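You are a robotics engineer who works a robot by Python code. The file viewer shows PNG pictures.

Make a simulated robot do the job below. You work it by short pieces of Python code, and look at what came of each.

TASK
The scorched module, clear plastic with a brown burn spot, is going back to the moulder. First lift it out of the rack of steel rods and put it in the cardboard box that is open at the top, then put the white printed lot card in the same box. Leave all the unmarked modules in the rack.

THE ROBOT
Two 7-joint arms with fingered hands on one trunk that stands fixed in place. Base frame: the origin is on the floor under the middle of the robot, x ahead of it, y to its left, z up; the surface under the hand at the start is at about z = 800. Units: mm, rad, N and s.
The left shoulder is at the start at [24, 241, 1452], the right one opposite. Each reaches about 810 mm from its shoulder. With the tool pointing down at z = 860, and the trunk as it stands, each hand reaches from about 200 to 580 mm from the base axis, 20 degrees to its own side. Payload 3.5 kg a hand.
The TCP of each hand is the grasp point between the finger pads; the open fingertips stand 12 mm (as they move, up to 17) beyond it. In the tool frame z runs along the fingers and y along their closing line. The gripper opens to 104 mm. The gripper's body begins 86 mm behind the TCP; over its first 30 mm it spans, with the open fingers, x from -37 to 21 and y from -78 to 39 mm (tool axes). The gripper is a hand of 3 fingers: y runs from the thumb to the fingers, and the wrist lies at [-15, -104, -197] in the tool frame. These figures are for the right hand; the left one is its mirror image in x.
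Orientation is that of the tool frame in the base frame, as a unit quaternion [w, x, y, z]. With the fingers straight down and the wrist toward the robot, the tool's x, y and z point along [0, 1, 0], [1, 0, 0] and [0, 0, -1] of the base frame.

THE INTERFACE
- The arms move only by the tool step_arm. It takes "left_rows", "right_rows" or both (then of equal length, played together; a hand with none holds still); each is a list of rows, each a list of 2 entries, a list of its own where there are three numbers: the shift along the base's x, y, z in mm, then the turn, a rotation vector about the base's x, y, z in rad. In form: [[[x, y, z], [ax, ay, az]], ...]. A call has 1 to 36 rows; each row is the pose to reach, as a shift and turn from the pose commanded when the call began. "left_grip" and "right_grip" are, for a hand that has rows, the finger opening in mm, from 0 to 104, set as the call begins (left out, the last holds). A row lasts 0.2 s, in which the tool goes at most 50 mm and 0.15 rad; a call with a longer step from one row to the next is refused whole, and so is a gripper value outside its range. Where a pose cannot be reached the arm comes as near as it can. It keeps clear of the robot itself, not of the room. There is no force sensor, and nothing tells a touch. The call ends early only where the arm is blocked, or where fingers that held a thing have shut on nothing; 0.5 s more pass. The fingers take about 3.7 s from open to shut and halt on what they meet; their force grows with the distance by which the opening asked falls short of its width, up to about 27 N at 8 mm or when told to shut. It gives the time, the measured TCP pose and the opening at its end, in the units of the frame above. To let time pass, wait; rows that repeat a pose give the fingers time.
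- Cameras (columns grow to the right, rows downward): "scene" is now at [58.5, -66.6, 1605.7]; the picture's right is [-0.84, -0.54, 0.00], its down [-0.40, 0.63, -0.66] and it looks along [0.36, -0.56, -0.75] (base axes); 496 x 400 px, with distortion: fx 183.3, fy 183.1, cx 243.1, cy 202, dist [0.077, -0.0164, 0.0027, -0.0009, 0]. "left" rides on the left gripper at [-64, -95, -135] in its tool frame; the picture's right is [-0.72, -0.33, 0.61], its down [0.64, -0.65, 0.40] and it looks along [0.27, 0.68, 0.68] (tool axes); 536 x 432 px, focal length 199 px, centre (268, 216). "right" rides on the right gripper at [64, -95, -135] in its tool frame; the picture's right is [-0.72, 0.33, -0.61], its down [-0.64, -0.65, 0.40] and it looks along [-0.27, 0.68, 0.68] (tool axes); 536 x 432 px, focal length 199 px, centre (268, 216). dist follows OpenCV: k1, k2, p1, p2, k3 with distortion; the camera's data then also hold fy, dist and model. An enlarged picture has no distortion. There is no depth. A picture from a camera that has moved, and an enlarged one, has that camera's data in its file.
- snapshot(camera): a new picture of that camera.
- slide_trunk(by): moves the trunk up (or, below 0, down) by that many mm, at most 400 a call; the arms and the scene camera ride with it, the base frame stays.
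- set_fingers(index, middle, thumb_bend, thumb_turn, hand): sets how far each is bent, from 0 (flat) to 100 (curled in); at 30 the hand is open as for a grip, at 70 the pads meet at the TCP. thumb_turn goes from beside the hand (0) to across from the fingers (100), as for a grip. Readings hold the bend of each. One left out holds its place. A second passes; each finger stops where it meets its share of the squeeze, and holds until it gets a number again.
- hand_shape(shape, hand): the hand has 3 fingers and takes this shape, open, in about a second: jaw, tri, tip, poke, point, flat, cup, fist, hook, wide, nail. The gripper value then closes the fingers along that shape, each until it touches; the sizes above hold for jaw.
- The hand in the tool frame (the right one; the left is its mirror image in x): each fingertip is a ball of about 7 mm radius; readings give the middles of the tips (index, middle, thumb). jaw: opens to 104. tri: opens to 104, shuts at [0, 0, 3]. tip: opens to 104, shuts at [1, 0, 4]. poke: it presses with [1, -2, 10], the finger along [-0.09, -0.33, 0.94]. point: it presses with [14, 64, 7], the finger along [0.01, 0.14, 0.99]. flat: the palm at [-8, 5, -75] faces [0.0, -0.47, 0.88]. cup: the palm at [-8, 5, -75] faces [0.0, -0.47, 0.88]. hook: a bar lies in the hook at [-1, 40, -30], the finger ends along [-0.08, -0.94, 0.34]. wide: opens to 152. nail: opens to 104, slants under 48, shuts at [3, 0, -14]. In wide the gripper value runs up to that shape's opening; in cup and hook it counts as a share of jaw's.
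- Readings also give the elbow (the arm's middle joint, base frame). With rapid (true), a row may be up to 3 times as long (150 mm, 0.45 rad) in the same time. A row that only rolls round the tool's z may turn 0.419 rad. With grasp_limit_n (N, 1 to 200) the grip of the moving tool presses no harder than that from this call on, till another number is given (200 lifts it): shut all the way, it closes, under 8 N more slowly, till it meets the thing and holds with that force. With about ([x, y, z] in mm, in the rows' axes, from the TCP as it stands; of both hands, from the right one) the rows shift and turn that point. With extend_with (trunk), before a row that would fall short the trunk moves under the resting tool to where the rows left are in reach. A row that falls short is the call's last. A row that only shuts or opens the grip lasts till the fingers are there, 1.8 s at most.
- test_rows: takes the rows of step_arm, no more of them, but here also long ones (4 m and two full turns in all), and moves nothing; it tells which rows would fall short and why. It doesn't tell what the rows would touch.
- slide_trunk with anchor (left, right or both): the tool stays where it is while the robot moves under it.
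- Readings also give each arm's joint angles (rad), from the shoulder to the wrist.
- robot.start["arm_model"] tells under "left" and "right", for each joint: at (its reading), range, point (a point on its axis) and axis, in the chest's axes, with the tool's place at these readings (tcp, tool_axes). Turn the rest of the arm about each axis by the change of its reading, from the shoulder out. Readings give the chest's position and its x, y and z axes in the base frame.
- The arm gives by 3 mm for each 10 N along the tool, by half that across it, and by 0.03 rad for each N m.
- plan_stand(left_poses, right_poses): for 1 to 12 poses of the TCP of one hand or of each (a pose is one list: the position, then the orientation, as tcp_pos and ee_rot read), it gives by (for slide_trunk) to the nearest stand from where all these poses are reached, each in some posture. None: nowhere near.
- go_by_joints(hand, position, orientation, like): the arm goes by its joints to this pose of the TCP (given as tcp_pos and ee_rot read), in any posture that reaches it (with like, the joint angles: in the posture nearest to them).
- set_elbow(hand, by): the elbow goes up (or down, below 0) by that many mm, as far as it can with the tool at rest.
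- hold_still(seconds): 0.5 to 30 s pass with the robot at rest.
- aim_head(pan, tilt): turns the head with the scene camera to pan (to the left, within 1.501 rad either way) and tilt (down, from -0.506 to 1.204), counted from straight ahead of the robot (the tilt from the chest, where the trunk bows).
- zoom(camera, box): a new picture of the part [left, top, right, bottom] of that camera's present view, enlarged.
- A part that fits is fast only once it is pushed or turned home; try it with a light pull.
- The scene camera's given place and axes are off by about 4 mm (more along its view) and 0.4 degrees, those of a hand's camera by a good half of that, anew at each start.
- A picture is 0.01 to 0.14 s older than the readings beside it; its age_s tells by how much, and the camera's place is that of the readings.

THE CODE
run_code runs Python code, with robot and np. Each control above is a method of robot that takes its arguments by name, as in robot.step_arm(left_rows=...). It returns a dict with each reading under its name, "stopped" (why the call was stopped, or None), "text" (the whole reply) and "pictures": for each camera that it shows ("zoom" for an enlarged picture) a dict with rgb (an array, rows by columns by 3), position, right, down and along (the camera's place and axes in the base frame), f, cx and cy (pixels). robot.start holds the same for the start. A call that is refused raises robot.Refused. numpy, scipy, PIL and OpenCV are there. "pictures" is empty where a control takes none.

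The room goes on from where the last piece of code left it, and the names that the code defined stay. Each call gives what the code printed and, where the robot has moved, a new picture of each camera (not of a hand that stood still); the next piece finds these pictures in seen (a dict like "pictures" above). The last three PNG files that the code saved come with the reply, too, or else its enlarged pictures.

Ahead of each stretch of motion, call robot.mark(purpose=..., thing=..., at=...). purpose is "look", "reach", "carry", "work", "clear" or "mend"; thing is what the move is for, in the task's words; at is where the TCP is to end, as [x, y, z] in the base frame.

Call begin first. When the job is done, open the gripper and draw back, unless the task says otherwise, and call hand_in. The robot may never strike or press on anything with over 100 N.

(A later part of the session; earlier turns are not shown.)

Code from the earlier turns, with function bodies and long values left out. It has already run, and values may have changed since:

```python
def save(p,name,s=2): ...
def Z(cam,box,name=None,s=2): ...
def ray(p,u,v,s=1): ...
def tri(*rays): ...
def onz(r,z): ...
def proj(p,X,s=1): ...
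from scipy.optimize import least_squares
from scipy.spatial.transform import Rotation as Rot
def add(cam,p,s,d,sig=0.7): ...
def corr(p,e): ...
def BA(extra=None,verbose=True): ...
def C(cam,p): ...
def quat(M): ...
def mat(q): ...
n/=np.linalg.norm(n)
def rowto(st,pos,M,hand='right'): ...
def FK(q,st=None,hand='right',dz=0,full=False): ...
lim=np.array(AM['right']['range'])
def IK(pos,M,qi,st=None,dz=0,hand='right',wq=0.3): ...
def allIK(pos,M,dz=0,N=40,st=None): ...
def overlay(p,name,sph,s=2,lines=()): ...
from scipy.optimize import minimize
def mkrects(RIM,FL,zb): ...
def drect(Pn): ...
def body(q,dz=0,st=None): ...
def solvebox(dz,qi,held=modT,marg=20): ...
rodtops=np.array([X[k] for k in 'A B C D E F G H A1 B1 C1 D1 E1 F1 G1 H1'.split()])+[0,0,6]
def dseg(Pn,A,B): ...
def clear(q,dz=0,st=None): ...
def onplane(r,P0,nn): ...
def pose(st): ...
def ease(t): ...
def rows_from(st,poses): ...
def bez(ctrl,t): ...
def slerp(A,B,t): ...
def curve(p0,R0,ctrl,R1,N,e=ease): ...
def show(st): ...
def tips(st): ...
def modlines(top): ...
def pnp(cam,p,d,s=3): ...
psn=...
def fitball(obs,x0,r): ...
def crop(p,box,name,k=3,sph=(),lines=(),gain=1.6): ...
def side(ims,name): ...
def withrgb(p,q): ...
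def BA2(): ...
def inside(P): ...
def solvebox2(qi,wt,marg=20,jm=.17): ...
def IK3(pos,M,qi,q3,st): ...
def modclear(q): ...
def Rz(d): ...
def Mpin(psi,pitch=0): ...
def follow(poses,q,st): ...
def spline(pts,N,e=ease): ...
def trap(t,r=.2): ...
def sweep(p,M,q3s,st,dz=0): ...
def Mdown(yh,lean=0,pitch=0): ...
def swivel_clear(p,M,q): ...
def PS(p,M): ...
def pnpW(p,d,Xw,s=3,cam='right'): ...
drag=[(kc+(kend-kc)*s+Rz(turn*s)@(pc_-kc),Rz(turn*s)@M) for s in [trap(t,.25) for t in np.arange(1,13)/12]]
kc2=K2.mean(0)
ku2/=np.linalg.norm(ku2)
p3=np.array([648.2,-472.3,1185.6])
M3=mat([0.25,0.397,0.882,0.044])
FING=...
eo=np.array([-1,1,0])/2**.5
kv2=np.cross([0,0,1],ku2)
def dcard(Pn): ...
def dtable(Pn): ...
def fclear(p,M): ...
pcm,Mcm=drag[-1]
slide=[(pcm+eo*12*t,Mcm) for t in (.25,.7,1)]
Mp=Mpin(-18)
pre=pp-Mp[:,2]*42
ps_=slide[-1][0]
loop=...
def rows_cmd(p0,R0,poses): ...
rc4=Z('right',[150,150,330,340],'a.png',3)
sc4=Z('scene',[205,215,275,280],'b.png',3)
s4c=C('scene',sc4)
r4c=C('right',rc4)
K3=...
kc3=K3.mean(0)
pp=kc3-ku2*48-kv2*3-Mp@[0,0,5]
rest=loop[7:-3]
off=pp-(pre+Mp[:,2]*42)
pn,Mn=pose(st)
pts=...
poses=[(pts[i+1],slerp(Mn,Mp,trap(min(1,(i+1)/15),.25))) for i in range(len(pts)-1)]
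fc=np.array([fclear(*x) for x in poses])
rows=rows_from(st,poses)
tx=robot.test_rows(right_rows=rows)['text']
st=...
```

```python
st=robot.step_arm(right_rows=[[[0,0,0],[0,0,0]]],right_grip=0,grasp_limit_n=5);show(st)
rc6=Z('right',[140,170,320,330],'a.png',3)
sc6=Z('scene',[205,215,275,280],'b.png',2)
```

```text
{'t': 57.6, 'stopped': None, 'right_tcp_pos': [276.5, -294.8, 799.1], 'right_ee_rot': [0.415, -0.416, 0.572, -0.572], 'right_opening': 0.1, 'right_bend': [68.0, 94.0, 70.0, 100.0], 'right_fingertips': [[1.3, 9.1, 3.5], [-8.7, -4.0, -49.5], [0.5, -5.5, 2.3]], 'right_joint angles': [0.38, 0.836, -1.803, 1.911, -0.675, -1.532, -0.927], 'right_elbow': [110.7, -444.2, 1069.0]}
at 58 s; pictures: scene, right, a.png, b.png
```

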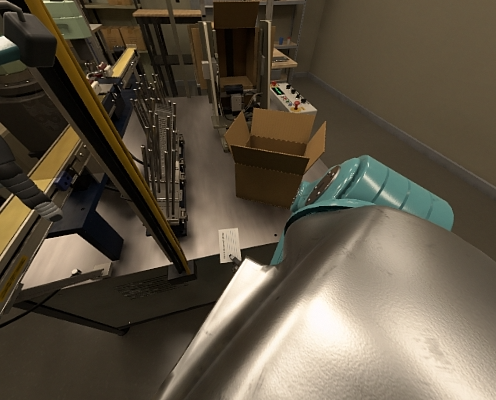

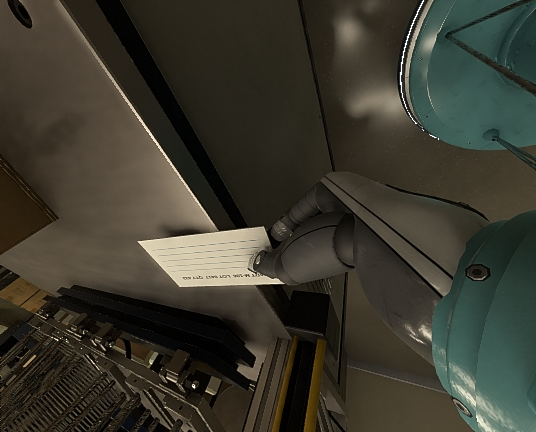

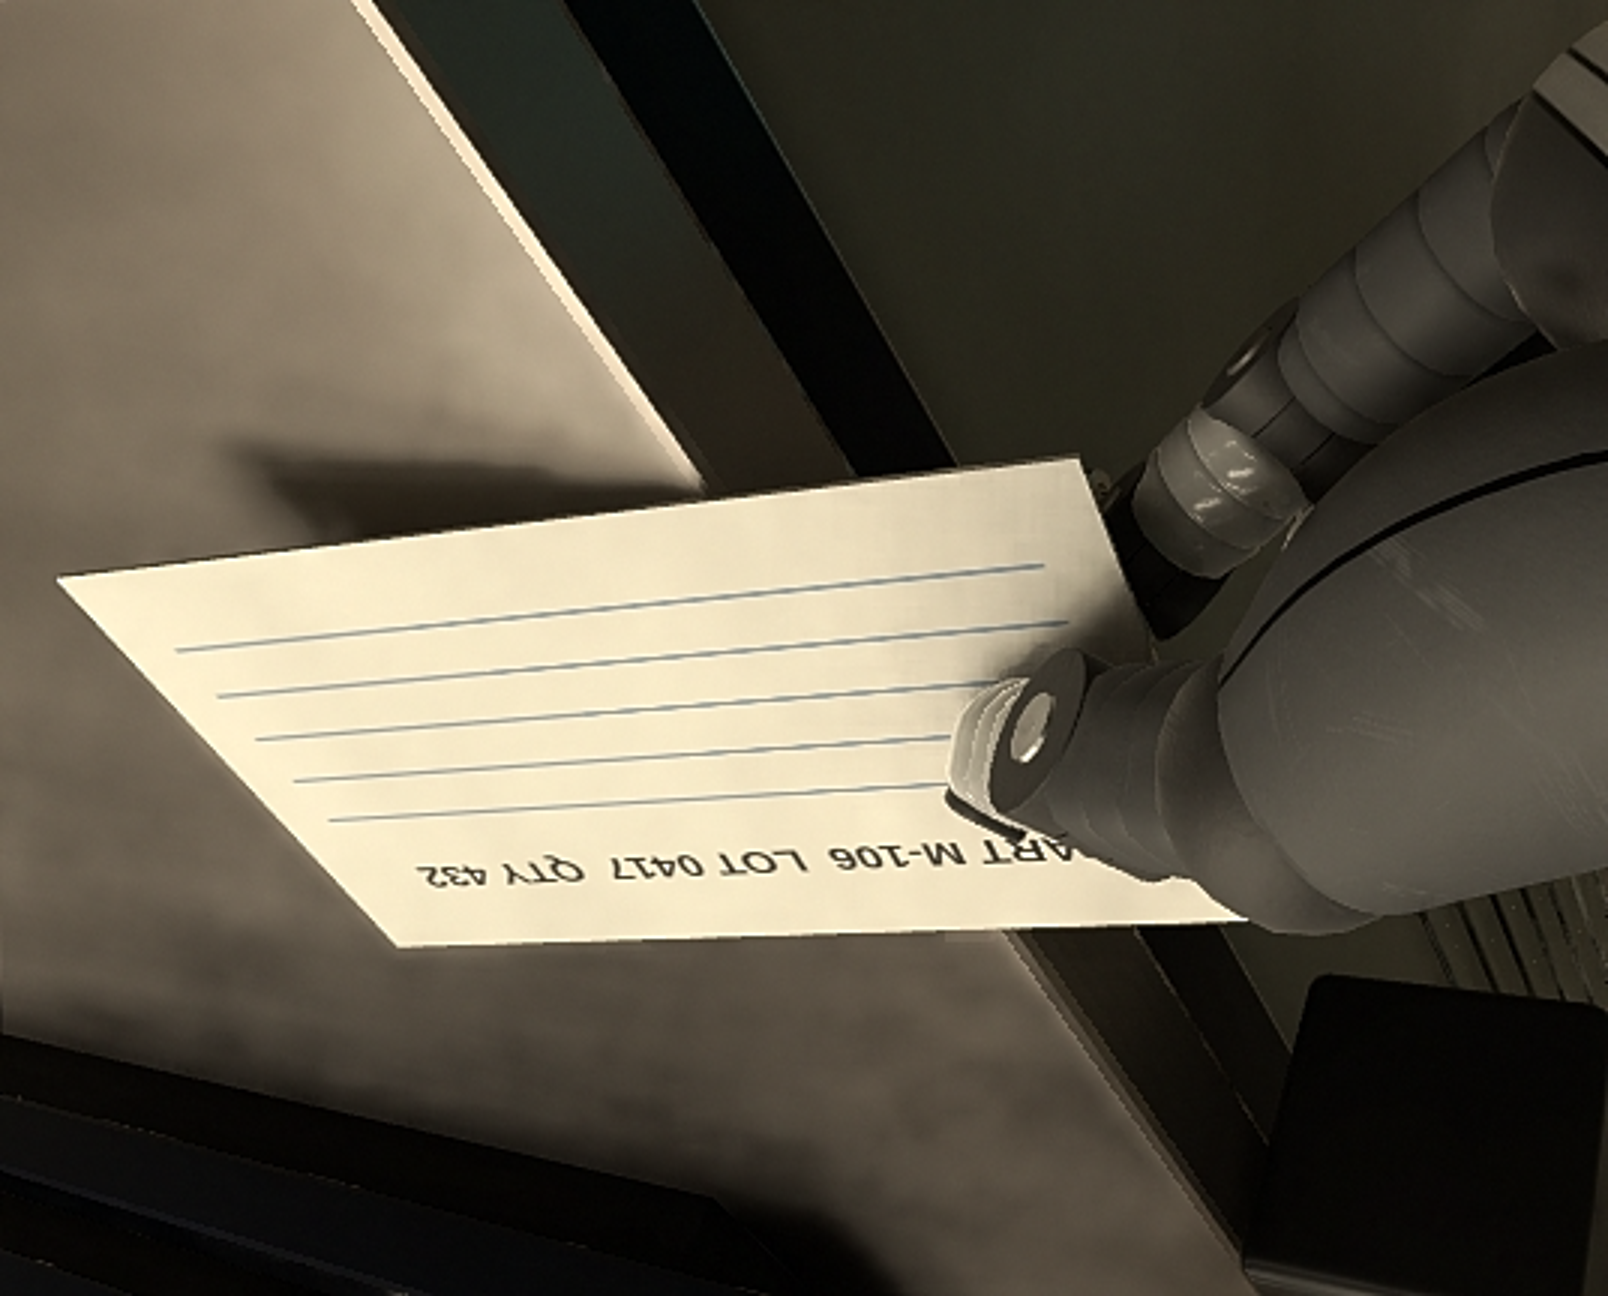

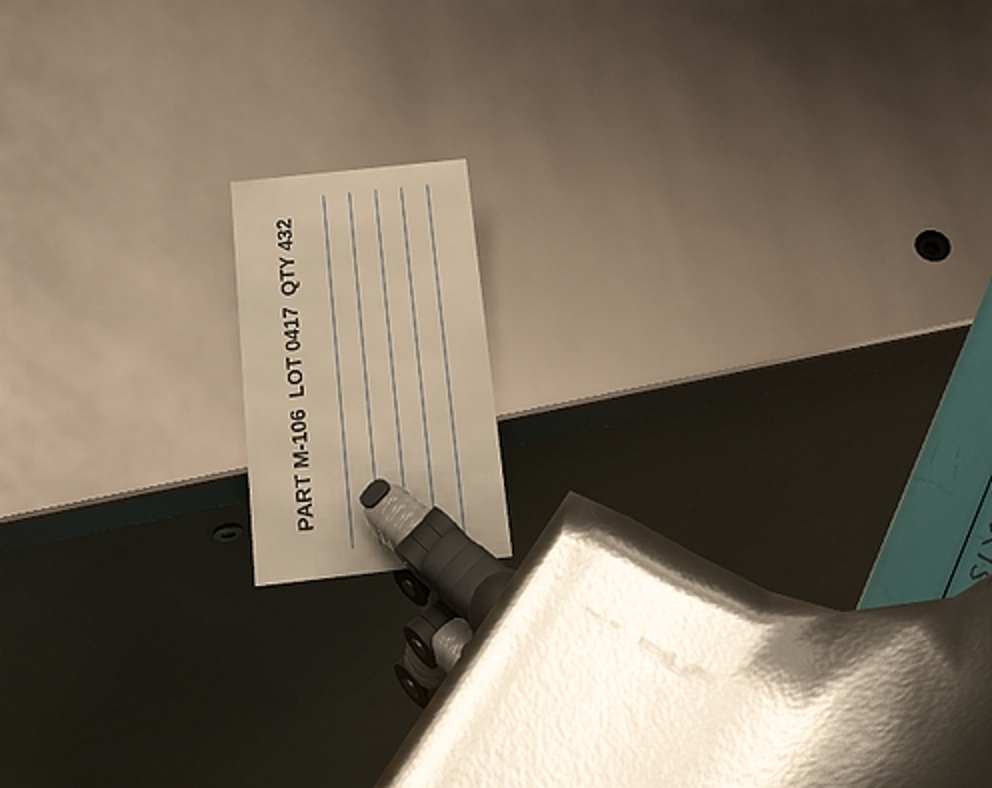

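```python
s6c=C('scene',sc6);r6c=C('right',rc6)
k2_=tri(ray(s6c,230,182,2),ray(r6c,398,947,3));k3_=tri(ray(s6c,466,159,2),ray(r6c,56,578,3));k4_=tri(ray(s6c,511,556,2),ray(r6c,1078,459,3));print(k2_,k3_,k4_)
Kc=np.array([k2_[0]+k4_[0]-k3_[0],k2_[0],k3_[0],k4_[0]])
p0,R0=pose(st);cardT=(Kc-p0)@R0;print(cardT.round())
cardP=np.array([cardT[0]+(cardT[1]-cardT[0])*i+(cardT[3]-cardT[0])*j for i in (0,.33,.66,1) for j in (0,.5,1)])
def solvebox3(qi,marg=22,jm=.25):
    def cons(q):
        Pn,r,p,M=body(q,0,st);h=p+cardT@M.T
        return np.concatenate([drect(Pn)-r-marg,inside(h)-marg,inside(Pn[19:])-r[19:]-marg*.5,h[:,2]-812,[-(q[5]+.35)*100]])/100
    s=minimize(lambda q:FK(q,st)[0][2]/100,qi,constraints={'type':'ineq','fun':cons},bounds=list(zip(lim[:,0]+jm,lim[:,1]-jm)),method='SLSQP',options={'maxiter':100})
    return s.x,cons(s.x).min()*100
SOL3=[]
for yh,lean,pit in ((30,10,20),(0,0,25),(-40,0,25),(70,10,20),(110,0,25)):
    qi,e=IK([345,-700,950],Mdown(yh,lean,pit),np.array([1.6,1.4,-2.1,1,2.1,-.8,-1.2-(yh-30)/57]),st=st)
    q,c=solvebox3(qi);SOL3.append(q)
    p,M,pts=FK(q,st,full=True);print(yh,round(c),q.round(2),p.round(),'y',M[:,1].round(2),'z',M[:,2].round(2),'wr',pts[5].round(),'corners',(p+cardT@M.T).round().tolist())
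```

```text
(array([ 382.4, -352.8,  821. ]), [0.5, 0.5]) (array([ 323.8, -401. ,  819.7]), [0.3, 0.3]) (array([ 245.6, -305.6,  794.8]), [0.5, 0.5])
[[-44.   3.  15.]
 [ 22. -22. 119.]
 [ 86. -21.  78.]
 [ 20.   4. -26.]]
30 0 [ 1.45  1.09 -2.32  0.78  1.93 -0.84 -1.41] [ 349. -712.  871.] y [ 0.33  0.53 -0.78] z [-0.3  -0.72 -0.62] wr [ 387. -632. 1076.] corners [[385.0, -740.0, 863.0], [286.0, -799.0, 812.0], [241.0, -741.0, 831.0], [340.0, -682.0, 882.0]]
0 0 [ 1.45  1.09 -2.32  0.78  1.93 -0.84 -1.41] [ 349. -712.  871.] y [ 0.33  0.53 -0.78] z [-0.3  -0.72 -0.62] wr [ 387. -632. 1076.] corners [[385.0, -740.0, 863.0], [286.0, -799.0, 812.0], [241.0, -741.0, 831.0], [340.0, -682.0, 882.0]]
-40 0 [ 1.45  1.09 -2.32  0.78  1.93 -0.84 -1.41] [ 349. -712.  871.] y [ 0.33  0.53 -0.78] z [-0.3  -0.72 -0.62] wr [ 387. -632. 1076.] corners [[385.0, -740.0, 863.0], [286.0, -799.0, 812.0], [241.0, -741.0, 831.0], [340.0, -682.0, 882.0]]
70 0 [ 1.45  1.09 -2.32  0.78  1.93 -0.84 -1.41] [ 349. -712.  871.] y [ 0.33  0.53 -0.78] z [-0.3  -0.72 -0.62] wr [ 387. -632. 1076.] corners [[385.0, -740.0, 863.0], [285.0, -799.0, 812.0], [241.0, -741.0, 831.0], [340.0, -682.0, 882.0]]
110 0 [ 1.45  1.09 -2.32  0.78  1.93 -0.84 -1.41] [ 349. -712.  871.] y [ 0.33  0.53 -0.78] z [-0.3  -0.72 -0.62] wr [ 387. -632. 1076.] corners [[385.0, -740.0, 863.0], [286.0, -799.0, 812.0], [241.0, -741.0, 831.0], [340.0, -682.0, 882.0]]
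at 58 s; pictures: none, as the robot has not moved
```

```python
qf,c=solvebox3(SOL3[0],marg=30);pf,Mf=FK(qf,st);Mf=Rot.from_matrix(Mf).as_matrix();print(c,qf.round(2),pf,Mf.T,(pf+cardT@Mf.T).round())
print([clear(IK3(pf,Mf,qf,q3,st)[0],0,st)[2] for q3 in (-2.4,-2,-1.6,-1.2)])
def cardclear(p,M):
    h=p+cardP@M.T;return round(drect(h).min()),round(min(dseg(h,t,t-n*260).min() for t in rodtops))
phv=pf+[0,12,150]
way=[p0,p0+[-4,-2,60],[285,-350,1000],[300,-440,1160],[325,-560,1215],[342,-670,1170],phv]
poses=[(p,slerp(R0,Mf,ease(np.clip((s-.04)/.8,0,1)))) for p,s in spline(way,30,trap)]
last=curve(phv,Mf,[pf],Mf,7)
for (p,M),(q,e) in zip(poses+last,follow(poses+last,np.array(st['right_joint angles']),st)):
    print(p.round(),q.round(2),round(e,1),FK(q,st,full=True)[2][[3,5]].round().tolist(),clear(q,0,st),cardclear(p,M))
print(robot.test_rows(right_rows=rows_from(st,poses+last[1::2]+last[-1:]))['text'])
```

```text
-6.005507202644367e-11 [ 1.47  1.1  -2.32  0.76  1.99 -0.85 -1.4 ] [ 353.621 -709.089  876.241] [[-0.859  0.501 -0.102]
 [ 0.4    0.535 -0.744]
 [-0.319 -0.68  -0.66 ]] [[ 388. -740.  869.]
 [ 288. -790.  812.]
 [ 246. -730.  831.]
 [ 347. -679.  888.]]
[31, 25, 19, 8]
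[ 276. -295.  802.] [ 0.38  0.84 -1.8   1.92 -0.68 -1.54 -0.93] 0.0 [[106.0, -447.0, 1069.0], [93.0, -219.0, 907.0]] (227, 124, 92) (178, 180)
[ 275. -295.  810.] [ 0.37  0.86 -1.79  1.96 -0.68 -1.55 -0.95] 0.0 [[104.0, -451.0, 1072.0], [92.0, -220.0, 915.0]] (226, 125, 89) (178, 177)
[ 274. -295.  824.] [ 0.36  0.89 -1.77  2.02 -0.69 -1.57 -0.99] 0.0 [[101.0, -457.0, 1078.0], [91.0, -220.0, 929.0]] (224, 126, 85) (178, 171)
[ 273. -296.  844.] [ 0.35  0.93 -1.75  2.1  -0.69 -1.59 -1.03] 0.0 [[97.0, -464.0, 1085.0], [90.0, -220.0, 948.0]] (221, 127, 79) (178, 165)
[ 273. -298.  868.] [ 0.33  0.97 -1.71  2.21 -0.69 -1.62 -1.08] 0.0 [[93.0, -473.0, 1094.0], [91.0, -220.0, 973.0]] (217, 128, 74) (176, 161)
[ 274. -304.  897.] [ 0.31  1.02 -1.64  2.33 -0.66 -1.66 -1.12] 0.0 [[87.0, -483.0, 1106.0], [96.0, -222.0, 1005.0]] (209, 132, 70) (169, 159)
[ 277. -316.  928.] [ 0.28  1.08 -1.54  2.45 -0.6  -1.7  -1.16] 0.0 [[82.0, -493.0, 1120.0], [105.0, -226.0, 1039.0]] (201, 139, 67) (156, 163)
[ 280. -330.  959.] [ 0.68  1.09 -1.89  2.5  -0.44 -1.83 -0.96] 16.0 [[132.0, -495.0, 1142.0], [119.0, -228.0, 1057.0]] (193, 144, 43) (140, 166)
[ 284. -345.  989.] [ 1.07  1.   -2.2   2.5  -0.2  -1.93 -0.71] 41.9 [[190.0, -482.0, 1170.0], [144.0, -226.0, 1067.0]] (181, 137, 54) (117, 168)
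[ 287. -359. 1020.] [ 1.57  0.77 -2.56  2.5   0.26 -1.88 -0.28] 64.3 [[272.0, -439.0, 1242.0], [184.0, -220.0, 1090.0]] (161, 110, 120) (97, 165)
[ 289. -373. 1052.] [ 1.9   0.78 -2.56  2.5   0.63 -1.68 -0.26] 78.4 [[270.0, -442.0, 1316.0], [239.0, -222.0, 1145.0]] (135, 76, 143) (70, 157)
[ 291. -387. 1084.] [ 2.24  0.94 -2.56  2.5   0.95 -1.54 -0.45] 76.8 [[217.0, -475.0, 1371.0], [275.0, -246.0, 1220.0]] (116, 55, 112) (44, 152)
[ 294. -404. 1114.] [ 2.51  1.13 -2.56  2.5   1.17 -1.57 -0.63] 61.4 [[157.0, -506.0, 1377.0], [281.0, -275.0, 1280.0]] (113, 70, 107) (19, 150)
[ 297. -422. 1141.] [ 2.71  1.28 -2.56  2.5   1.29 -1.68 -0.71] 37.8 [[116.0, -525.0, 1359.0], [274.0, -298.0, 1319.0]] (124, 93, 112) (13, 154)
[ 300. -442. 1162.] [ 2.84  1.42 -2.56  2.5   1.35 -1.8  -0.73] 10.1 [[91.0, -536.0, 1332.0], [264.0, -316.0, 1342.0]] (138, 114, 103) (28, 167)
[ 306. -467. 1180.] [ 2.87  1.49 -2.48  2.4   1.39 -1.89 -0.78] 0.0 [[82.0, -540.0, 1315.0], [276.0, -344.0, 1365.0]] (142, 130, 85) (41, 188)
[ 312. -498. 1198.] [ 2.88  1.5  -2.44  2.23  1.43 -1.93 -0.84] 0.0 [[80.0, -540.0, 1314.0], [299.0, -383.0, 1389.0]] (148, 149, 65) (56, 212)
[ 319. -530. 1210.] [ 2.89  1.49 -2.43  2.04  1.44 -1.95 -0.9 ] 0.0 [[81.0, -539.0, 1318.0], [320.0, -424.0, 1408.0]] (164, 178, 53) (70, 233)
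[ 325. -561. 1215.] [ 2.89  1.46 -2.44  1.87  1.45 -1.93 -0.96] 0.0 [[84.0, -538.0, 1325.0], [338.0, -466.0, 1417.0]] (184, 213, 49) (80, 256)
[ 330. -596. 1210.] [ 2.86  1.44 -2.47  1.69  1.44 -1.88 -1.03] 0.0 [[87.0, -537.0, 1329.0], [352.0, -509.0, 1415.0]] (200, 252, 52) (90, 276)
[ 335. -632. 1197.] [ 2.82  1.41 -2.51  1.51  1.45 -1.8  -1.11] 0.0 [[93.0, -535.0, 1335.0], [364.0, -553.0, 1405.0]] (215, 294, 68) (91, 294)
[ 340. -661. 1180.] [ 2.74  1.37 -2.53  1.36  1.49 -1.71 -1.18] 0.0 [[102.0, -533.0, 1341.0], [372.0, -587.0, 1389.0]] (230, 309, 86) (79, 309)
[ 343. -674. 1162.] [ 2.65  1.36 -2.51  1.28  1.5  -1.65 -1.21] 0.0 [[109.0, -532.0, 1338.0], [377.0, -603.0, 1371.0]] (236, 306, 91) (72, 317)
[ 347. -683. 1137.] [ 2.57  1.36 -2.5   1.25  1.52 -1.57 -1.23] 0.0 [[113.0, -532.0, 1333.0], [381.0, -613.0, 1346.0]] (237, 304, 86) (64, 323)
[ 349. -690. 1108.] [ 2.48  1.36 -2.51  1.22  1.54 -1.49 -1.23] 0.0 [[117.0, -532.0, 1327.0], [383.0, -619.0, 1318.0]] (239, 302, 82) (55, 328)
[ 351. -694. 1081.] [ 2.38  1.35 -2.49  1.2   1.56 -1.41 -1.24] 0.0 [[122.0, -531.0, 1321.0], [385.0, -623.0, 1290.0]] (235, 300, 76) (46, 334)
[ 352. -696. 1058.] [ 2.3   1.34 -2.49  1.18  1.58 -1.33 -1.23] 0.0 [[128.0, -530.0, 1317.0], [386.0, -625.0, 1267.0]] (227, 298, 69) (38, 340)
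[ 353. -697. 1041.] [ 2.24  1.33 -2.49  1.17  1.6  -1.28 -1.23] 0.0 [[132.0, -529.0, 1313.0], [387.0, -626.0, 1250.0]] (221, 295, 63) (35, 345)
[ 353. -697. 1030.] [ 2.2   1.32 -2.49  1.16  1.62 -1.24 -1.23] 0.0 [[135.0, -529.0, 1311.0], [387.0, -626.0, 1239.0]] (218, 294, 59) (35, 348)
[ 354. -697. 1026.] [ 2.19  1.32 -2.49  1.16  1.62 -1.23 -1.23] 0.0 [[136.0, -529.0, 1311.0], [388.0, -626.0, 1236.0]] (217, 293, 57) (35, 349)
[ 354. -698. 1018.] [ 2.16  1.31 -2.49  1.15  1.64 -1.21 -1.23] 0.0 [[139.0, -528.0, 1309.0], [388.0, -627.0, 1227.0]] (216, 292, 55) (35, 351)
[ 354. -699.  997.] [ 2.08  1.29 -2.49  1.12  1.68 -1.14 -1.24] 0.0 [[146.0, -526.0, 1304.0], [388.0, -629.0, 1206.0]] (214, 288, 48) (35, 358)
[ 354. -702.  967.] [ 1.96  1.25 -2.5   1.06  1.75 -1.04 -1.25] 0.0 [[159.0, -522.0, 1295.0], [388.0, -631.0, 1177.0]] (213, 281, 39) (34, 368)
[ 354. -704.  935.] [ 1.82  1.2  -2.5   0.98  1.85 -0.94 -1.29] 0.0 [[175.0, -515.0, 1282.0], [388.0, -634.0, 1145.0]] (216, 272, 38) (33, 378)
[ 354. -707.  906.] [ 1.69  1.13 -2.5   0.89  1.98 -0.86 -1.35] 0.0 [[190.0, -507.0, 1266.0], [388.0, -636.0, 1116.0]] (222, 263, 38) (32, 388)
[ 354. -708.  885.] [ 1.58  1.08 -2.5   0.8   2.09 -0.82 -1.41] 0.0 [[201.0, -499.0, 1250.0], [388.0, -638.0, 1094.0]] (228, 255, 35) (30, 394)
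[ 354. -709.  876.] [ 1.54  1.06 -2.5   0.76  2.14 -0.8  -1.44] 0.0 [[205.0, -495.0, 1243.0], [388.0, -638.0, 1086.0]] (231, 252, 31) (29, 397)
right hand would fall short: row 8, 9, 10, 11, 12, 13, 14, 15, 16, 17, 18, 19, 20, 21, 22, 23, 24, 25, 26, 27, 28, 29 (row 8: joint 4 at its end (1 is at the shoulder); short by 19.0 mm and 0.052 rad; another posture of the arm reaches the last pose; with extend_with the robot looks for a place from which the rows are in reach)
right fingertips at the last pose, as now bent (base frame): [[356.0, -706.0, 867.0], [376.0, -682.0, 913.0], [352.0, -713.0, 878.0]]
at 58 s; pictures: scene
```

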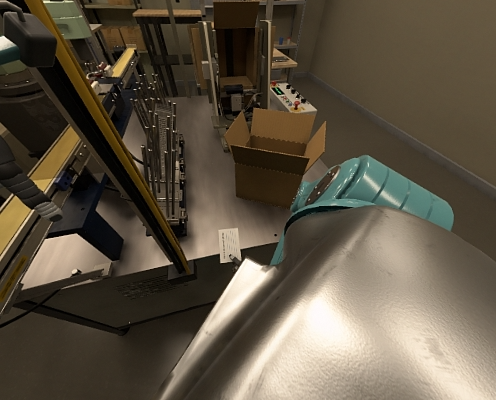

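```python
from scipy.interpolate import BSpline
import time
qs=np.array(st['right_joint angles']);qs,_=IK(p0,R0,qs,st=st)
NC=9;kn=np.r_[[0]*3,np.linspace(0,1,NC-2),[1]*3]
def basis(ts): return BSpline(kn,np.eye(NC),3)(ts)
ts=np.linspace(0,1,29);Bm=basis(ts)
lo=lim[:,0]+.25;hi=lim[:,1]-.25;hi[3]=2.36
def feats(q):
    Pn,r,p,M=body(q,0,st);h=p+cardP@M.T
    A=np.vstack([Pn,h]);rr_=np.r_[r,np.full(len(h),8)]
    rod=np.min([dseg(A,t,t-n*260) for t in rodtops[[3,4,11,12,13]]],0)-rr_-5
    post=np.min([np.linalg.norm(A[:,:2]-c,axis=1)-rad for c,rad in (([462,-180],33),([410,-180],30),([370,-174],12))],0)-rr_
    return p,h[10],drect(A)-rr_,rod,post,h[:,2]
def unpack(x): return np.vstack([qs,x.reshape(-1,7),qf])
def resq(q,t):
    p,tipc,bx,rod,post,hz=feats(q)
    m=45 if t<.7 else 45-(t-.7)/.3*24
    return np.r_[p,tipc,np.maximum(0,m-bx),np.maximum(0,60-rod),np.maximum(0,65-post),np.maximum(0,q-hi)*300,np.maximum(0,lo-q)*300,np.maximum(0,min(794+t*700,840,812+(1-t)*300)-hz)]
def cost(x):
    Q=Bm@unpack(x);F=np.array([resq(q,t) for q,t in zip(Q,ts)])
    return np.r_[F[:,6:].ravel(),.25*np.diff(F[:,:6],axis=0).ravel(),40*np.diff(Q,axis=0).ravel(),150*np.diff(Q,2,axis=0).ravel()]
def jac(x):
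    Q=Bm@unpack(x);J=[]
    for i,(q,t) in enumerate(zip(Q,ts)):
        f0=resq(q,t);Jq=np.array([(resq(q+1e-4*np.eye(7)[k],t)-f0)/1e-4 for k in range(7)]).T
        J.append(np.kron(Bm[i,1:-1],Jq))
    J=np.array(J);JQ=np.array([np.kron(Bm[i,1:-1],np.eye(7)) for i in range(len(ts))]);nx=len(x)
    return np.vstack([J[:,6:].reshape(-1,nx),.25*np.diff(J[:,:6],axis=0).reshape(-1,nx),40*np.diff(JQ,axis=0).reshape(-1,nx),150*np.diff(JQ,2,axis=0).reshape(-1,nx)])
Q0=np.array([qs]+[q for q,e in follow(poses+last,qs,st)]);sl=np.r_[0,np.cumsum(np.linalg.norm(np.diff(Q0,axis=0),axis=1))]
x0=np.array([[np.interp(t*sl[-1],sl,Q0[:,k]) for k in range(7)] for t in np.linspace(0,1,NC)[1:-1]]).ravel()
t0=time.time();so=least_squares(cost,x0,jac=jac,max_nfev=60);print(time.time()-t0,so.cost)
CP=unpack(so.x)
for q in Bm@CP:
    p,M,pts=FK(q,st,full=True);print(p.round(),q.round(2),pts[[3,5]].round().tolist(),clear(q,0,st),cardclear(p,M),M[:,2].round(2))
```

```text
6.68804931640625 3092.09285928982
[ 277. -295.  799.] [ 0.38  0.84 -1.8   1.91 -0.68 -1.53 -0.93] [[107.0, -446.0, 1068.0], [94.0, -219.0, 904.0]] (228, 124, 93) (178, 182) [ 0.95 -0.31 -0.  ]
[ 300. -307.  821.] [ 0.47  0.89 -1.75  2.04 -0.46 -1.56 -0.96] [[124.0, -456.0, 1085.0], [135.0, -216.0, 942.0]] (198, 122, 74) (158, 177) [ 0.9  -0.42 -0.08]
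[ 317. -319.  844.] [ 0.57  0.94 -1.69  2.15 -0.24 -1.58 -0.99] [[138.0, -468.0, 1105.0], [171.0, -219.0, 981.0]] (176, 114, 58) (142, 169) [ 0.85 -0.5  -0.17]
[ 329. -330.  868.] [ 0.67  1.   -1.64  2.23 -0.02 -1.59 -1.03] [[149.0, -479.0, 1127.0], [202.0, -226.0, 1019.0]] (159, 97, 47) (128, 157) [ 0.8  -0.54 -0.26]
[ 338. -341.  892.] [ 0.76  1.06 -1.58  2.3   0.2  -1.59 -1.07] [[156.0, -489.0, 1149.0], [229.0, -236.0, 1057.0]] (147, 88, 44) (116, 147) [ 0.74 -0.58 -0.34]
[ 344. -351.  917.] [ 0.86  1.12 -1.53  2.34  0.42 -1.6  -1.1 ] [[160.0, -499.0, 1172.0], [253.0, -247.0, 1093.0]] (139, 74, 49) (106, 139) [ 0.69 -0.6  -0.41]
[ 349. -361.  944.] [ 0.97  1.17 -1.48  2.36  0.63 -1.6  -1.14] [[160.0, -507.0, 1195.0], [274.0, -260.0, 1129.0]] (134, 65, 59) (98, 132) [ 0.63 -0.62 -0.48]
[ 352. -369.  973.] [ 1.07  1.22 -1.42  2.36  0.84 -1.61 -1.18] [[157.0, -514.0, 1216.0], [292.0, -274.0, 1166.0]] (119, 63, 73) (92, 125) [ 0.57 -0.62 -0.54]
[ 355. -373. 1005.] [ 1.18  1.27 -1.38  2.36  1.03 -1.62 -1.22] [[152.0, -520.0, 1236.0], [305.0, -288.0, 1205.0]] (106, 67, 89) (90, 116) [ 0.53 -0.61 -0.59]
[ 357. -375. 1039.] [ 1.28  1.32 -1.33  2.36  1.21 -1.63 -1.26] [[145.0, -525.0, 1253.0], [312.0, -301.0, 1246.0]] (94, 74, 104) (81, 105) [ 0.51 -0.58 -0.64]
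[ 359. -374. 1077.] [ 1.39  1.36 -1.28  2.36  1.36 -1.64 -1.3 ] [[135.0, -530.0, 1268.0], [311.0, -313.0, 1287.0]] (95, 84, 105) (71, 92) [ 0.51 -0.54 -0.66]
[ 360. -373. 1115.] [ 1.5   1.4  -1.24  2.36  1.49 -1.65 -1.33] [[124.0, -533.0, 1281.0], [304.0, -324.0, 1326.0]] (98, 96, 116) (61, 81) [ 0.54 -0.5  -0.67]
[ 359. -375. 1150.] [ 1.6   1.44 -1.2   2.35  1.59 -1.67 -1.37] [[112.0, -536.0, 1290.0], [294.0, -335.0, 1360.0]] (100, 112, 132) (52, 72) [ 0.57 -0.47 -0.67]
[ 358. -382. 1180.] [ 1.68  1.48 -1.18  2.33  1.67 -1.68 -1.4 ] [[100.0, -538.0, 1296.0], [284.0, -350.0, 1389.0]] (106, 125, 148) (51, 71) [ 0.6  -0.45 -0.66]
[ 360. -396. 1204.] [ 1.76  1.52 -1.17  2.28  1.72 -1.68 -1.43] [[87.0, -540.0, 1299.0], [278.0, -369.0, 1411.0]] (99, 136, 156) (51, 85) [ 0.61 -0.44 -0.66]
[ 363. -418. 1221.] [ 1.82  1.55 -1.18  2.2   1.74 -1.68 -1.46] [[75.0, -542.0, 1299.0], [278.0, -397.0, 1427.0]] (98, 152, 155) (50, 107) [ 0.59 -0.45 -0.67]
[ 368. -447. 1229.] [ 1.86  1.59 -1.21  2.1   1.75 -1.67 -1.47] [[65.0, -543.0, 1297.0], [282.0, -432.0, 1435.0]] (105, 174, 137) (52, 135) [ 0.55 -0.46 -0.69]
[ 372. -482. 1228.] [ 1.88  1.62 -1.26  1.97  1.76 -1.66 -1.48] [[57.0, -543.0, 1295.0], [288.0, -472.0, 1435.0]] (120, 203, 113) (51, 152) [ 0.5  -0.47 -0.73]
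[ 375. -518. 1216.] [ 1.9   1.64 -1.32  1.84  1.75 -1.63 -1.49] [[52.0, -543.0, 1292.0], [296.0, -515.0, 1425.0]] (142, 235, 85) (52, 172) [ 0.42 -0.47 -0.78]
[ 378. -552. 1196.] [ 1.9   1.65 -1.39  1.71  1.76 -1.59 -1.49] [[50.0, -543.0, 1289.0], [304.0, -555.0, 1407.0]] (155, 267, 55) (57, 197) [ 0.34 -0.46 -0.82]
[ 379. -581. 1169.] [ 1.89  1.64 -1.47  1.57  1.77 -1.54 -1.48] [[53.0, -543.0, 1288.0], [312.0, -591.0, 1382.0]] (170, 296, 29) (59, 217) [ 0.26 -0.43 -0.86]
[ 381. -605. 1137.] [ 1.87  1.62 -1.55  1.45  1.79 -1.47 -1.47] [[59.0, -543.0, 1287.0], [321.0, -620.0, 1352.0]] (188, 321, 21) (56, 238) [ 0.17 -0.41 -0.9 ]
[ 381. -626. 1101.] [ 1.85  1.58 -1.65  1.33  1.82 -1.4  -1.46] [[70.0, -543.0, 1286.0], [330.0, -642.0, 1318.0]] (203, 325, 29) (51, 265) [ 0.08 -0.39 -0.92]
[ 381. -644. 1062.] [ 1.81  1.53 -1.75  1.21  1.84 -1.32 -1.45] [[86.0, -541.0, 1284.0], [341.0, -657.0, 1282.0]] (219, 319, 30) (55, 292) [-0.01 -0.39 -0.92]
[ 378. -660. 1023.] [ 1.76  1.47 -1.85  1.11  1.87 -1.24 -1.44] [[105.0, -538.0, 1282.0], [352.0, -664.0, 1245.0]] (234, 309, 22) (56, 314) [-0.1  -0.41 -0.91]
[ 374. -674.  983.] [ 1.7   1.39 -1.96  1.01  1.9  -1.15 -1.43] [[128.0, -532.0, 1277.0], [364.0, -665.0, 1206.0]] (251, 298, 29) (62, 334) [-0.18 -0.46 -0.87]
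[ 368. -687.  945.] [ 1.63  1.3  -2.08  0.92  1.92 -1.05 -1.42] [[152.0, -524.0, 1268.0], [375.0, -660.0, 1167.0]] (241, 285, 27) (62, 355) [-0.25 -0.52 -0.82]
[ 361. -699.  909.] [ 1.56  1.2  -2.19  0.84  1.95 -0.95 -1.41] [[176.0, -513.0, 1255.0], [383.0, -651.0, 1127.0]] (232, 271, 32) (46, 376) [-0.3  -0.6  -0.74]
[ 354. -709.  876.] [ 1.47  1.1  -2.32  0.76  1.99 -0.85 -1.4 ] [[197.0, -499.0, 1237.0], [388.0, -638.0, 1086.0]] (231, 257, 30) (29, 397) [-0.32 -0.68 -0.66]
at 58 s; pictures: none, as the robot has not moved
```

```python
def resq(q,t):
    p,tipc,bx,rod,post,hz=feats(q)
    m=48 if t<.88 else 48-(t-.88)/.12*24
    return np.r_[p,tipc,3*np.maximum(0,m-bx),2*np.maximum(0,60-rod),2*np.maximum(0,65-post),np.maximum(0,q-hi)*500,np.maximum(0,lo-q)*300,np.maximum(0,min(794+t*700,840,812+(1-t)*300)-hz)]
so=least_squares(cost,so.x,jac=jac,max_nfev=80);CP=unpack(so.x)
tt_=np.linspace(0,1,201);QQ=basis(tt_)@CP;PP=[FK(q,st) for q in QQ]
sl=np.r_[0,np.cumsum([np.hypot(np.linalg.norm(PP[i+1][0]-PP[i][0]),110*np.linalg.norm(QQ[i+1]-QQ[i])) for i in range(200)])]
iend=max(i for i in range(201) if PP[i][0][2]>925)
idx=[int(np.searchsorted(sl,trap(t,.15)*sl[iend]-1e-6)) for t in np.arange(1,35)/34]
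tq=[np.interp(trap(t,.15)*sl[iend],sl,tt_) for t in np.arange(1,35)/34]
Qr=basis(np.array(tq))@CP
poses=[(FK(q,st)[0],Rot.from_matrix(FK(q,st)[1]).as_matrix()) for q in Qr]
cm=np.array([clear(q,0,st)+cardclear(*x) for q,x in zip(Qr,poses)]);print(cm.T);print(np.array([x[0] for x in poses]).round().T)
rows=rows_from(st,poses);tx=robot.test_rows(right_rows=rows_from(st,poses+[(pf,Mf)]))['text'];print(tx)
```

```text
[[225 217 204 188 170 154 144 138 135 122 108  98  93 102 100 105 103 101 108 123 143 159 172 188 207 220 237 246 258 269 258 251 246 245]
 [123 121 119 117 109  94  86  74  65  64  68  75  82  92 105 120 131 149 174 203 233 262 290 315 334 330 325 318 309 300 292 285 282 280]
 [ 92  87  79  68  56  48  47  53  66  81  95 109 103 108 122 140 158 162 145 121  96  70  46  29  31  38  43  39  40  41  40  37  37  37]
 [176 172 165 155 143 130 117 106  97  91  88  83  77  70  61  55  56  56  57  56  56  60  62  62  59  55  58  65  70  61  54  49  46  45]
 [181 178 175 171 163 153 146 139 135 130 122 113 101  89  78  71  79 104 135 157 175 197 220 237 258 282 306 324 339 352 362 369 373 375]]
[[ 279.  285.  295.  308.  322.  333.  340.  345.  348.  350.  352.  354.  356.  357.  357.  356.  356.  359.  363.  367.  369.  369.  370.  369.
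   369.  368.  367.  365.  363.  361.  359.  358.  357.  357.]
 [-296. -298. -302. -308. -316. -327. -338. -350. -361. -370. -375. -377. -376. -374. -373. -375. -386. -410. -443. -479. -513. -545. -574. -598.
  -619. -638. -654. -667. -678. -687. -693. -697. -699. -700.]
 [ 801.  806.  815.  828.  845.  867.  890.  914.  939.  966.  996. 1027. 1060. 1094. 1128. 1163. 1197. 1223. 1235. 1235. 1225. 1209. 1187. 1162.
  1133. 1103. 1071. 1039. 1007.  978.  956.  940.  931.  928.]]
every row is in reach
right fingertips at the last pose, as now bent (base frame): [[356.0, -706.0, 867.0], [376.0, -682.0, 913.0], [352.0, -713.0, 878.0]]
at 58 s; pictures: scene
```

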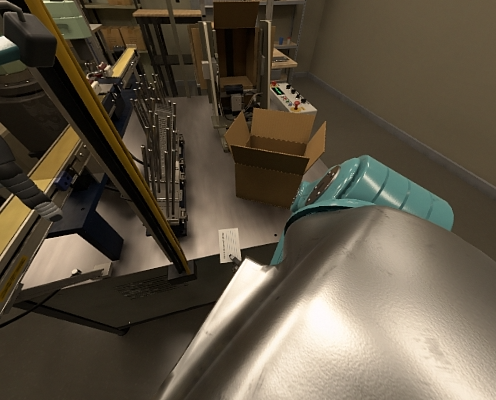

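```python
FINGC=[([0,9,4],7.5),([2,20,-5],10),([4,28,-22],11),([-9,2,-30],10),([-9,16,-30],10),([-9,33,-28],11),([0,30,-55],22)]
def tclear(p,M): return (dtable(np.array([p+M@c for c,r in FINGC]))-[r for c,r in FINGC]).min().round()
poses2=[]
for i,(p,M) in enumerate(poses):
    p=p.copy()
    if i<9:
        k=ease(np.clip((p[2]-812)/90,0,1));p[:2]=p0[:2]+(p[:2]-p0[:2])*k
    poses2.append((p,M))
print([tclear(*x) for x in poses2[:8]])
for i in list(range(2,14))+[28,30,33]:
    o=[]
    for q3 in (-2.4,-2.1,-1.8,-1.5,-1.2):
        qi=Qr[i].copy();qi[0]+=qi[2]-q3;q,e=IK3(*poses2[i],qi,q3,st);o.append(clear(q,0,st)[1:])
    print(i,poses2[i][0].round(),q[3].round(2),o)
print(robot.test_rows(right_rows=rows_from(st,poses2+[(pf,Mf)]))['text'])
```

```text
[np.float64(15.0), np.float64(15.0), np.float64(16.0), np.float64(21.0), np.float64(23.0), np.float64(37.0), np.float64(58.0), np.float64(85.0)]
2 [ 277. -295.  815.] 2.02 [(124, 97), (124, 83), (124, 86), (124, 108), (124, 144)]
3 [ 279. -296.  828.] 2.1 [(124, 91), (124, 76), (124, 78), (124, 98), (124, 135)]
4 [ 290. -301.  845.] 2.19 [(122, 84), (122, 66), (122, 65), (122, 80), (122, 114)]
5 [ 314. -316.  867.] 2.26 [(105, 82), (105, 58), (105, 50), (105, 56), (105, 82)]
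6 [ 337. -336.  890.] 2.29 [(87, 96), (87, 66), (87, 49), (87, 44), (87, 53)]
7 [ 345. -350.  914.] 2.33 [(74, 116), (74, 82), (74, 60), (74, 47), (74, 43)]
8 [ 348. -361.  939.] 2.35 [(65, 135), (65, 101), (65, 77), (65, 58), (65, 46)]
9 [ 350. -370.  966.] 2.36 [(64, 144), (64, 120), (64, 95), (64, 75), (64, 58)]
10 [ 352. -375.  996.] 2.36 [(68, 125), (68, 125), (68, 112), (68, 93), (68, 74)]
11 [ 354. -377. 1027.] 2.36 [(75, 109), (75, 109), (75, 109), (75, 109), (75, 92)]
12 [ 356. -376. 1060.] 2.36 [(82, 103), (82, 103), (82, 103), (82, 103), (82, 103)]
13 [ 357. -374. 1094.] 2.36 [(92, 108), (92, 108), (92, 108), (92, 108), (92, 108)]
28 [ 363. -678. 1007.] 1.05 [(307, 40), (308, 40), (309, 40), (310, 40), (310, 40)]
30 [ 359. -693.  956.] 0.93 [(287, 40), (291, 40), (294, 40), (296, 40), (297, 40)]
33 [ 357. -700.  928.] 0.87 [(276, 37), (281, 37), (285, 37), (287, 37), (289, 37)]
every row is in reach
right fingertips at the last pose, as now bent (base frame): [[356.0, -706.0, 867.0], [376.0, -682.0, 913.0], [352.0, -713.0, 878.0]]
at 58 s; pictures: scene
```

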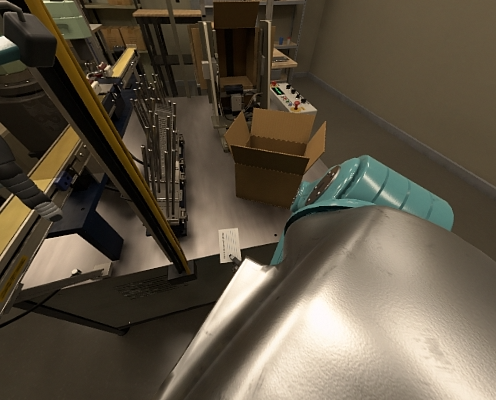

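```python
robot.mark(purpose='carry',thing='white printed lot card',at=list(map(float,pf)))
st=robot.step_arm(right_rows=rows_from(st,poses2));show(st);print(clear(np.array(st['right_joint angles']),0,st))
rc7=Z('right',[60,120,330,350],'a.png',2)
s20=Z('scene',[215,90,335,215],'b.png',2)
```

```text
{'t': 64.8, 'stopped': None, 'right_tcp_pos': [356.4, -699.3, 928.2], 'right_ee_rot': [-0.047, 0.3, 0.895, -0.327], 'right_opening': 0.6, 'right_bend': [69.0, 99.0, 70.0, 100.0], 'right_fingertips': [[0.8, 8.1, 4.4], [-7.7, -2.4, -57.1], [0.5, -5.5, 2.3]], 'right_joint angles': [0.991, 1.281, -1.15, 0.88, 1.529, -1.192, -1.382], 'right_elbow': [142.3, -522.7, 1225.2]}
(246, 289, 37)
at 65 s; pictures: scene, right, a.png, b.png
```

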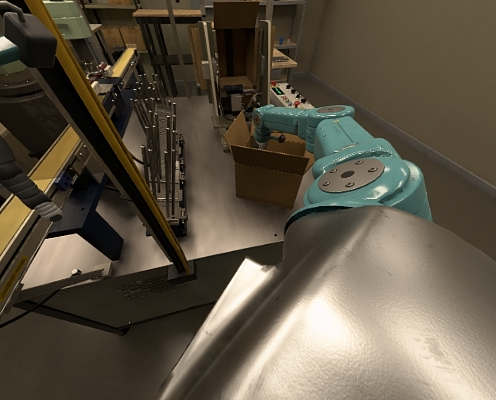

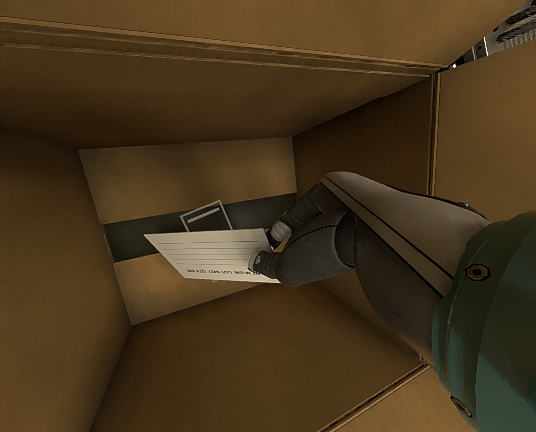

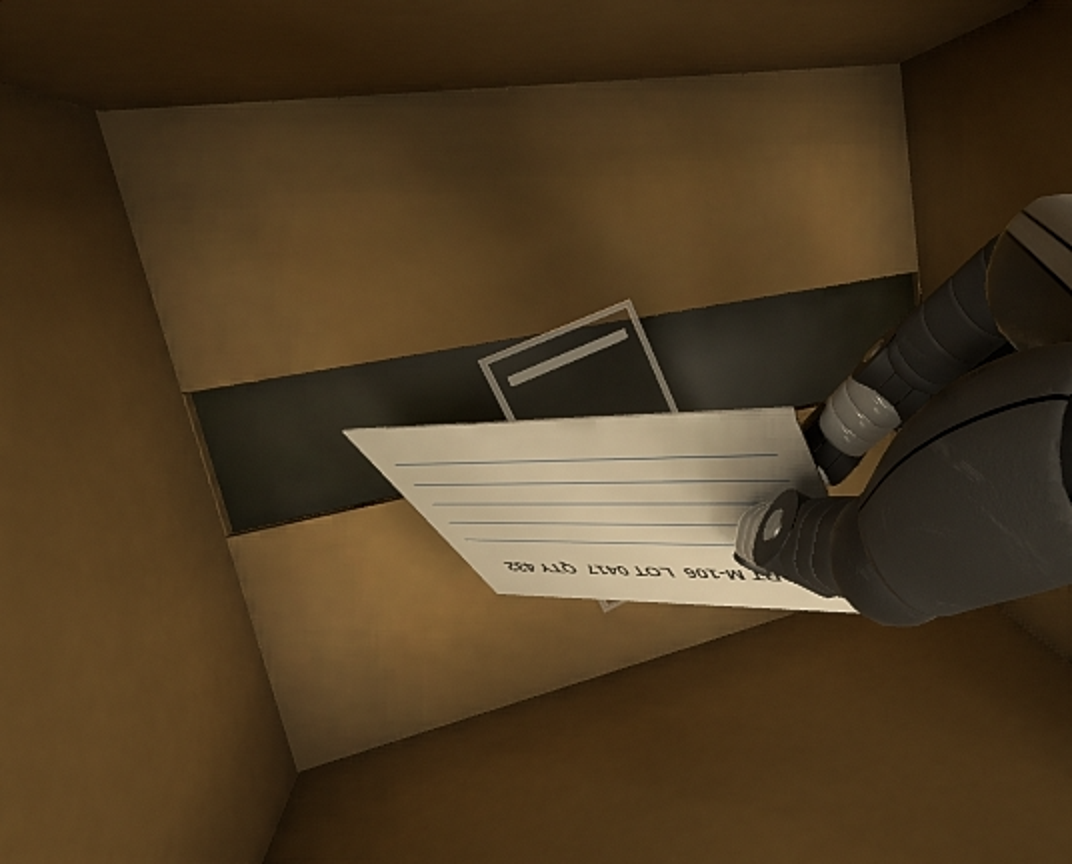

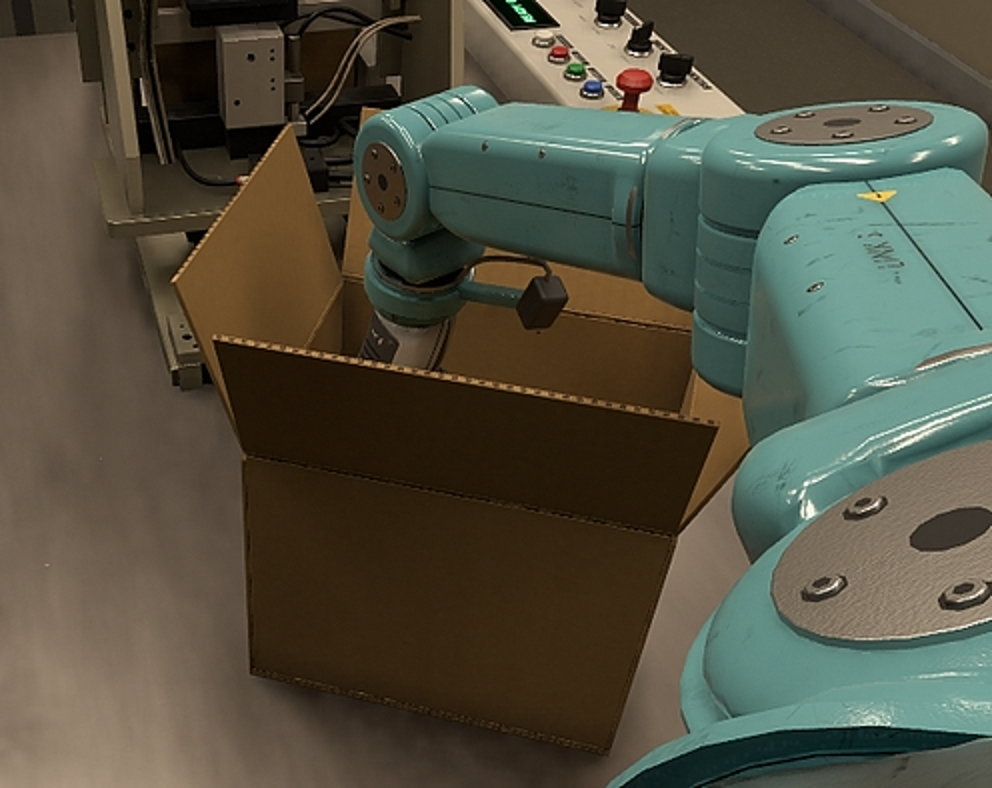

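```python
r7c=C('right',rc7);p,M=pose(st)
loc=np.array([[-63.5,38,0],[63.5,38,0],[63.5,-38,0],[-63.5,-38,0.]])
W0=p+cardT@M.T;Rk=Rot.align_vectors(W0-W0.mean(0),loc)[0]
def f(x):
    Wk=x[:3]+Rot.from_rotvec(x[3:]).apply(loc);nn=Rot.from_rotvec(x[3:]).apply([0,0,1])
    return np.r_[proj(r7c,Wk[1],2)-(498,594),proj(r7c,Wk[2],2)-(342,431),proj(r7c,Wk[3],2)-(793,407),2*((p+M@[0,1,3]-x[:3])@nn)]
so2=least_squares(f,np.r_[W0.mean(0),Rk.as_rotvec()]);Wk=so2.x[:3]+Rot.from_rotvec(so2.x[3:]).apply(loc);print(so2.fun.round(1),Wk.round())
cardT=(Wk-p)@M;qn=np.array(st['right_joint angles'])
for t in (0.3,.4,.5,.6,.7):
    for dy in (0,-10):
        pz=p+(pf-p)*t+[0,dy,0];Mz=slerp(M,Mf,t);h=pz+cardT@Mz.T
        print(t,dy,pz.round(),[clear(IK3(pz,Mz,qn,q3,st)[0],0,st)[2] for q3 in (-1.15,-1.0)],h[:,2].round(),inside(h).min().round())
```

```text
[ 0.5  0.4 -0.4 -0.5 -0.   0.2  0.5] [[ 390. -729.  921.]
 [ 298. -758.  838.]
 [ 257. -700.  863.]
 [ 348. -671.  946.]]
0.3 0 [ 356. -702.  913.] [38, 38] [905. 827. 851. 929.] 43.0
0.3 -10 [ 356. -712.  913.] [40, 37] [905. 827. 851. 929.] 41.0
0.4 0 [ 355. -703.  907.] [37, 33] [900. 823. 847. 924.] 42.0
0.4 -10 [ 355. -713.  907.] [38, 32] [900. 823. 847. 924.] 39.0
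0.5 0 [ 355. -704.  902.] [32, 28] [895. 820. 843. 918.] 40.0
0.5 -10 [ 355. -714.  902.] [33, 28] [895. 820. 843. 918.] 37.0
0.6 0 [ 355. -705.  897.] [27, 23] [890. 816. 839. 913.] 39.0
0.6 -10 [ 355. -715.  897.] [28, 23] [890. 816. 839. 913.] 35.0
0.7 0 [ 354. -706.  892.] [22, 18] [885. 812. 835. 907.] 37.0
0.7 -10 [ 354. -716.  892.] [23, 18] [885. 812. 835. 907.] 33.0
at 65 s; pictures: none, as the robot has not moved
```

```python
pin,Min=pose(st)
pz=pin+(pf-pin)*.62+[0,-2,0];Mz=slerp(Min,Mf,.5)
print(clear(IK3(pz,Mz,qn,-1.1,st)[0],0,st),(pz+cardT@Mz.T)[:,2])
st=robot.step_arm(right_rows=rows_from(st,curve(pin,Min,[pz],Mz,5)));show(st);print(clear(np.array(st['right_joint angles']),0,st))
if st['stopped'] is None:
    robot.mark(purpose='clear',thing='white printed lot card',at=[365,-600,1200])
    st=robot.step_arm(right_rows=[[[0,0,0],[0,0,0]]],right_grip=45);show(st)
rc8=Z('right',[60,120,330,350],'a.png',2)
```

```text
(239, 280, 27) [888.785 813.341 836.727 912.171]
{'t': 66.1, 'stopped': None, 'right_tcp_pos': [355.2, -706.5, 895.9], 'right_ee_rot': [-0.056, 0.281, 0.885, -0.368], 'right_opening': 0.6, 'right_bend': [69.0, 99.0, 70.0, 100.0], 'right_fingertips': [[0.8, 8.1, 4.4], [-7.7, -2.4, -57.1], [0.5, -5.5, 2.3]], 'right_joint angles': [0.962, 1.196, -1.18, 0.789, 1.447, -1.134, -1.4], 'right_elbow': [158.9, -512.4, 1203.8]}
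(238, 279, 29)
{'t': 67.6, 'stopped': None, 'right_tcp_pos': [355.6, -706.4, 896.1], 'right_ee_rot': [-0.054, 0.28, 0.885, -0.367], 'right_opening': 43.8, 'right_bend': [53.0, 93.0, 55.0, 100.0], 'right_fingertips': [[0.2, 28.9, 4.3], [-8.4, -2.5, -47.4], [0.8, -30.2, 3.1]], 'right_joint angles': [0.962, 1.196, -1.18, 0.791, 1.449, -1.133, -1.4], 'right_elbow': [158.9, -512.4, 1203.8]}
at 68 s; pictures: scene, right, a.png
```

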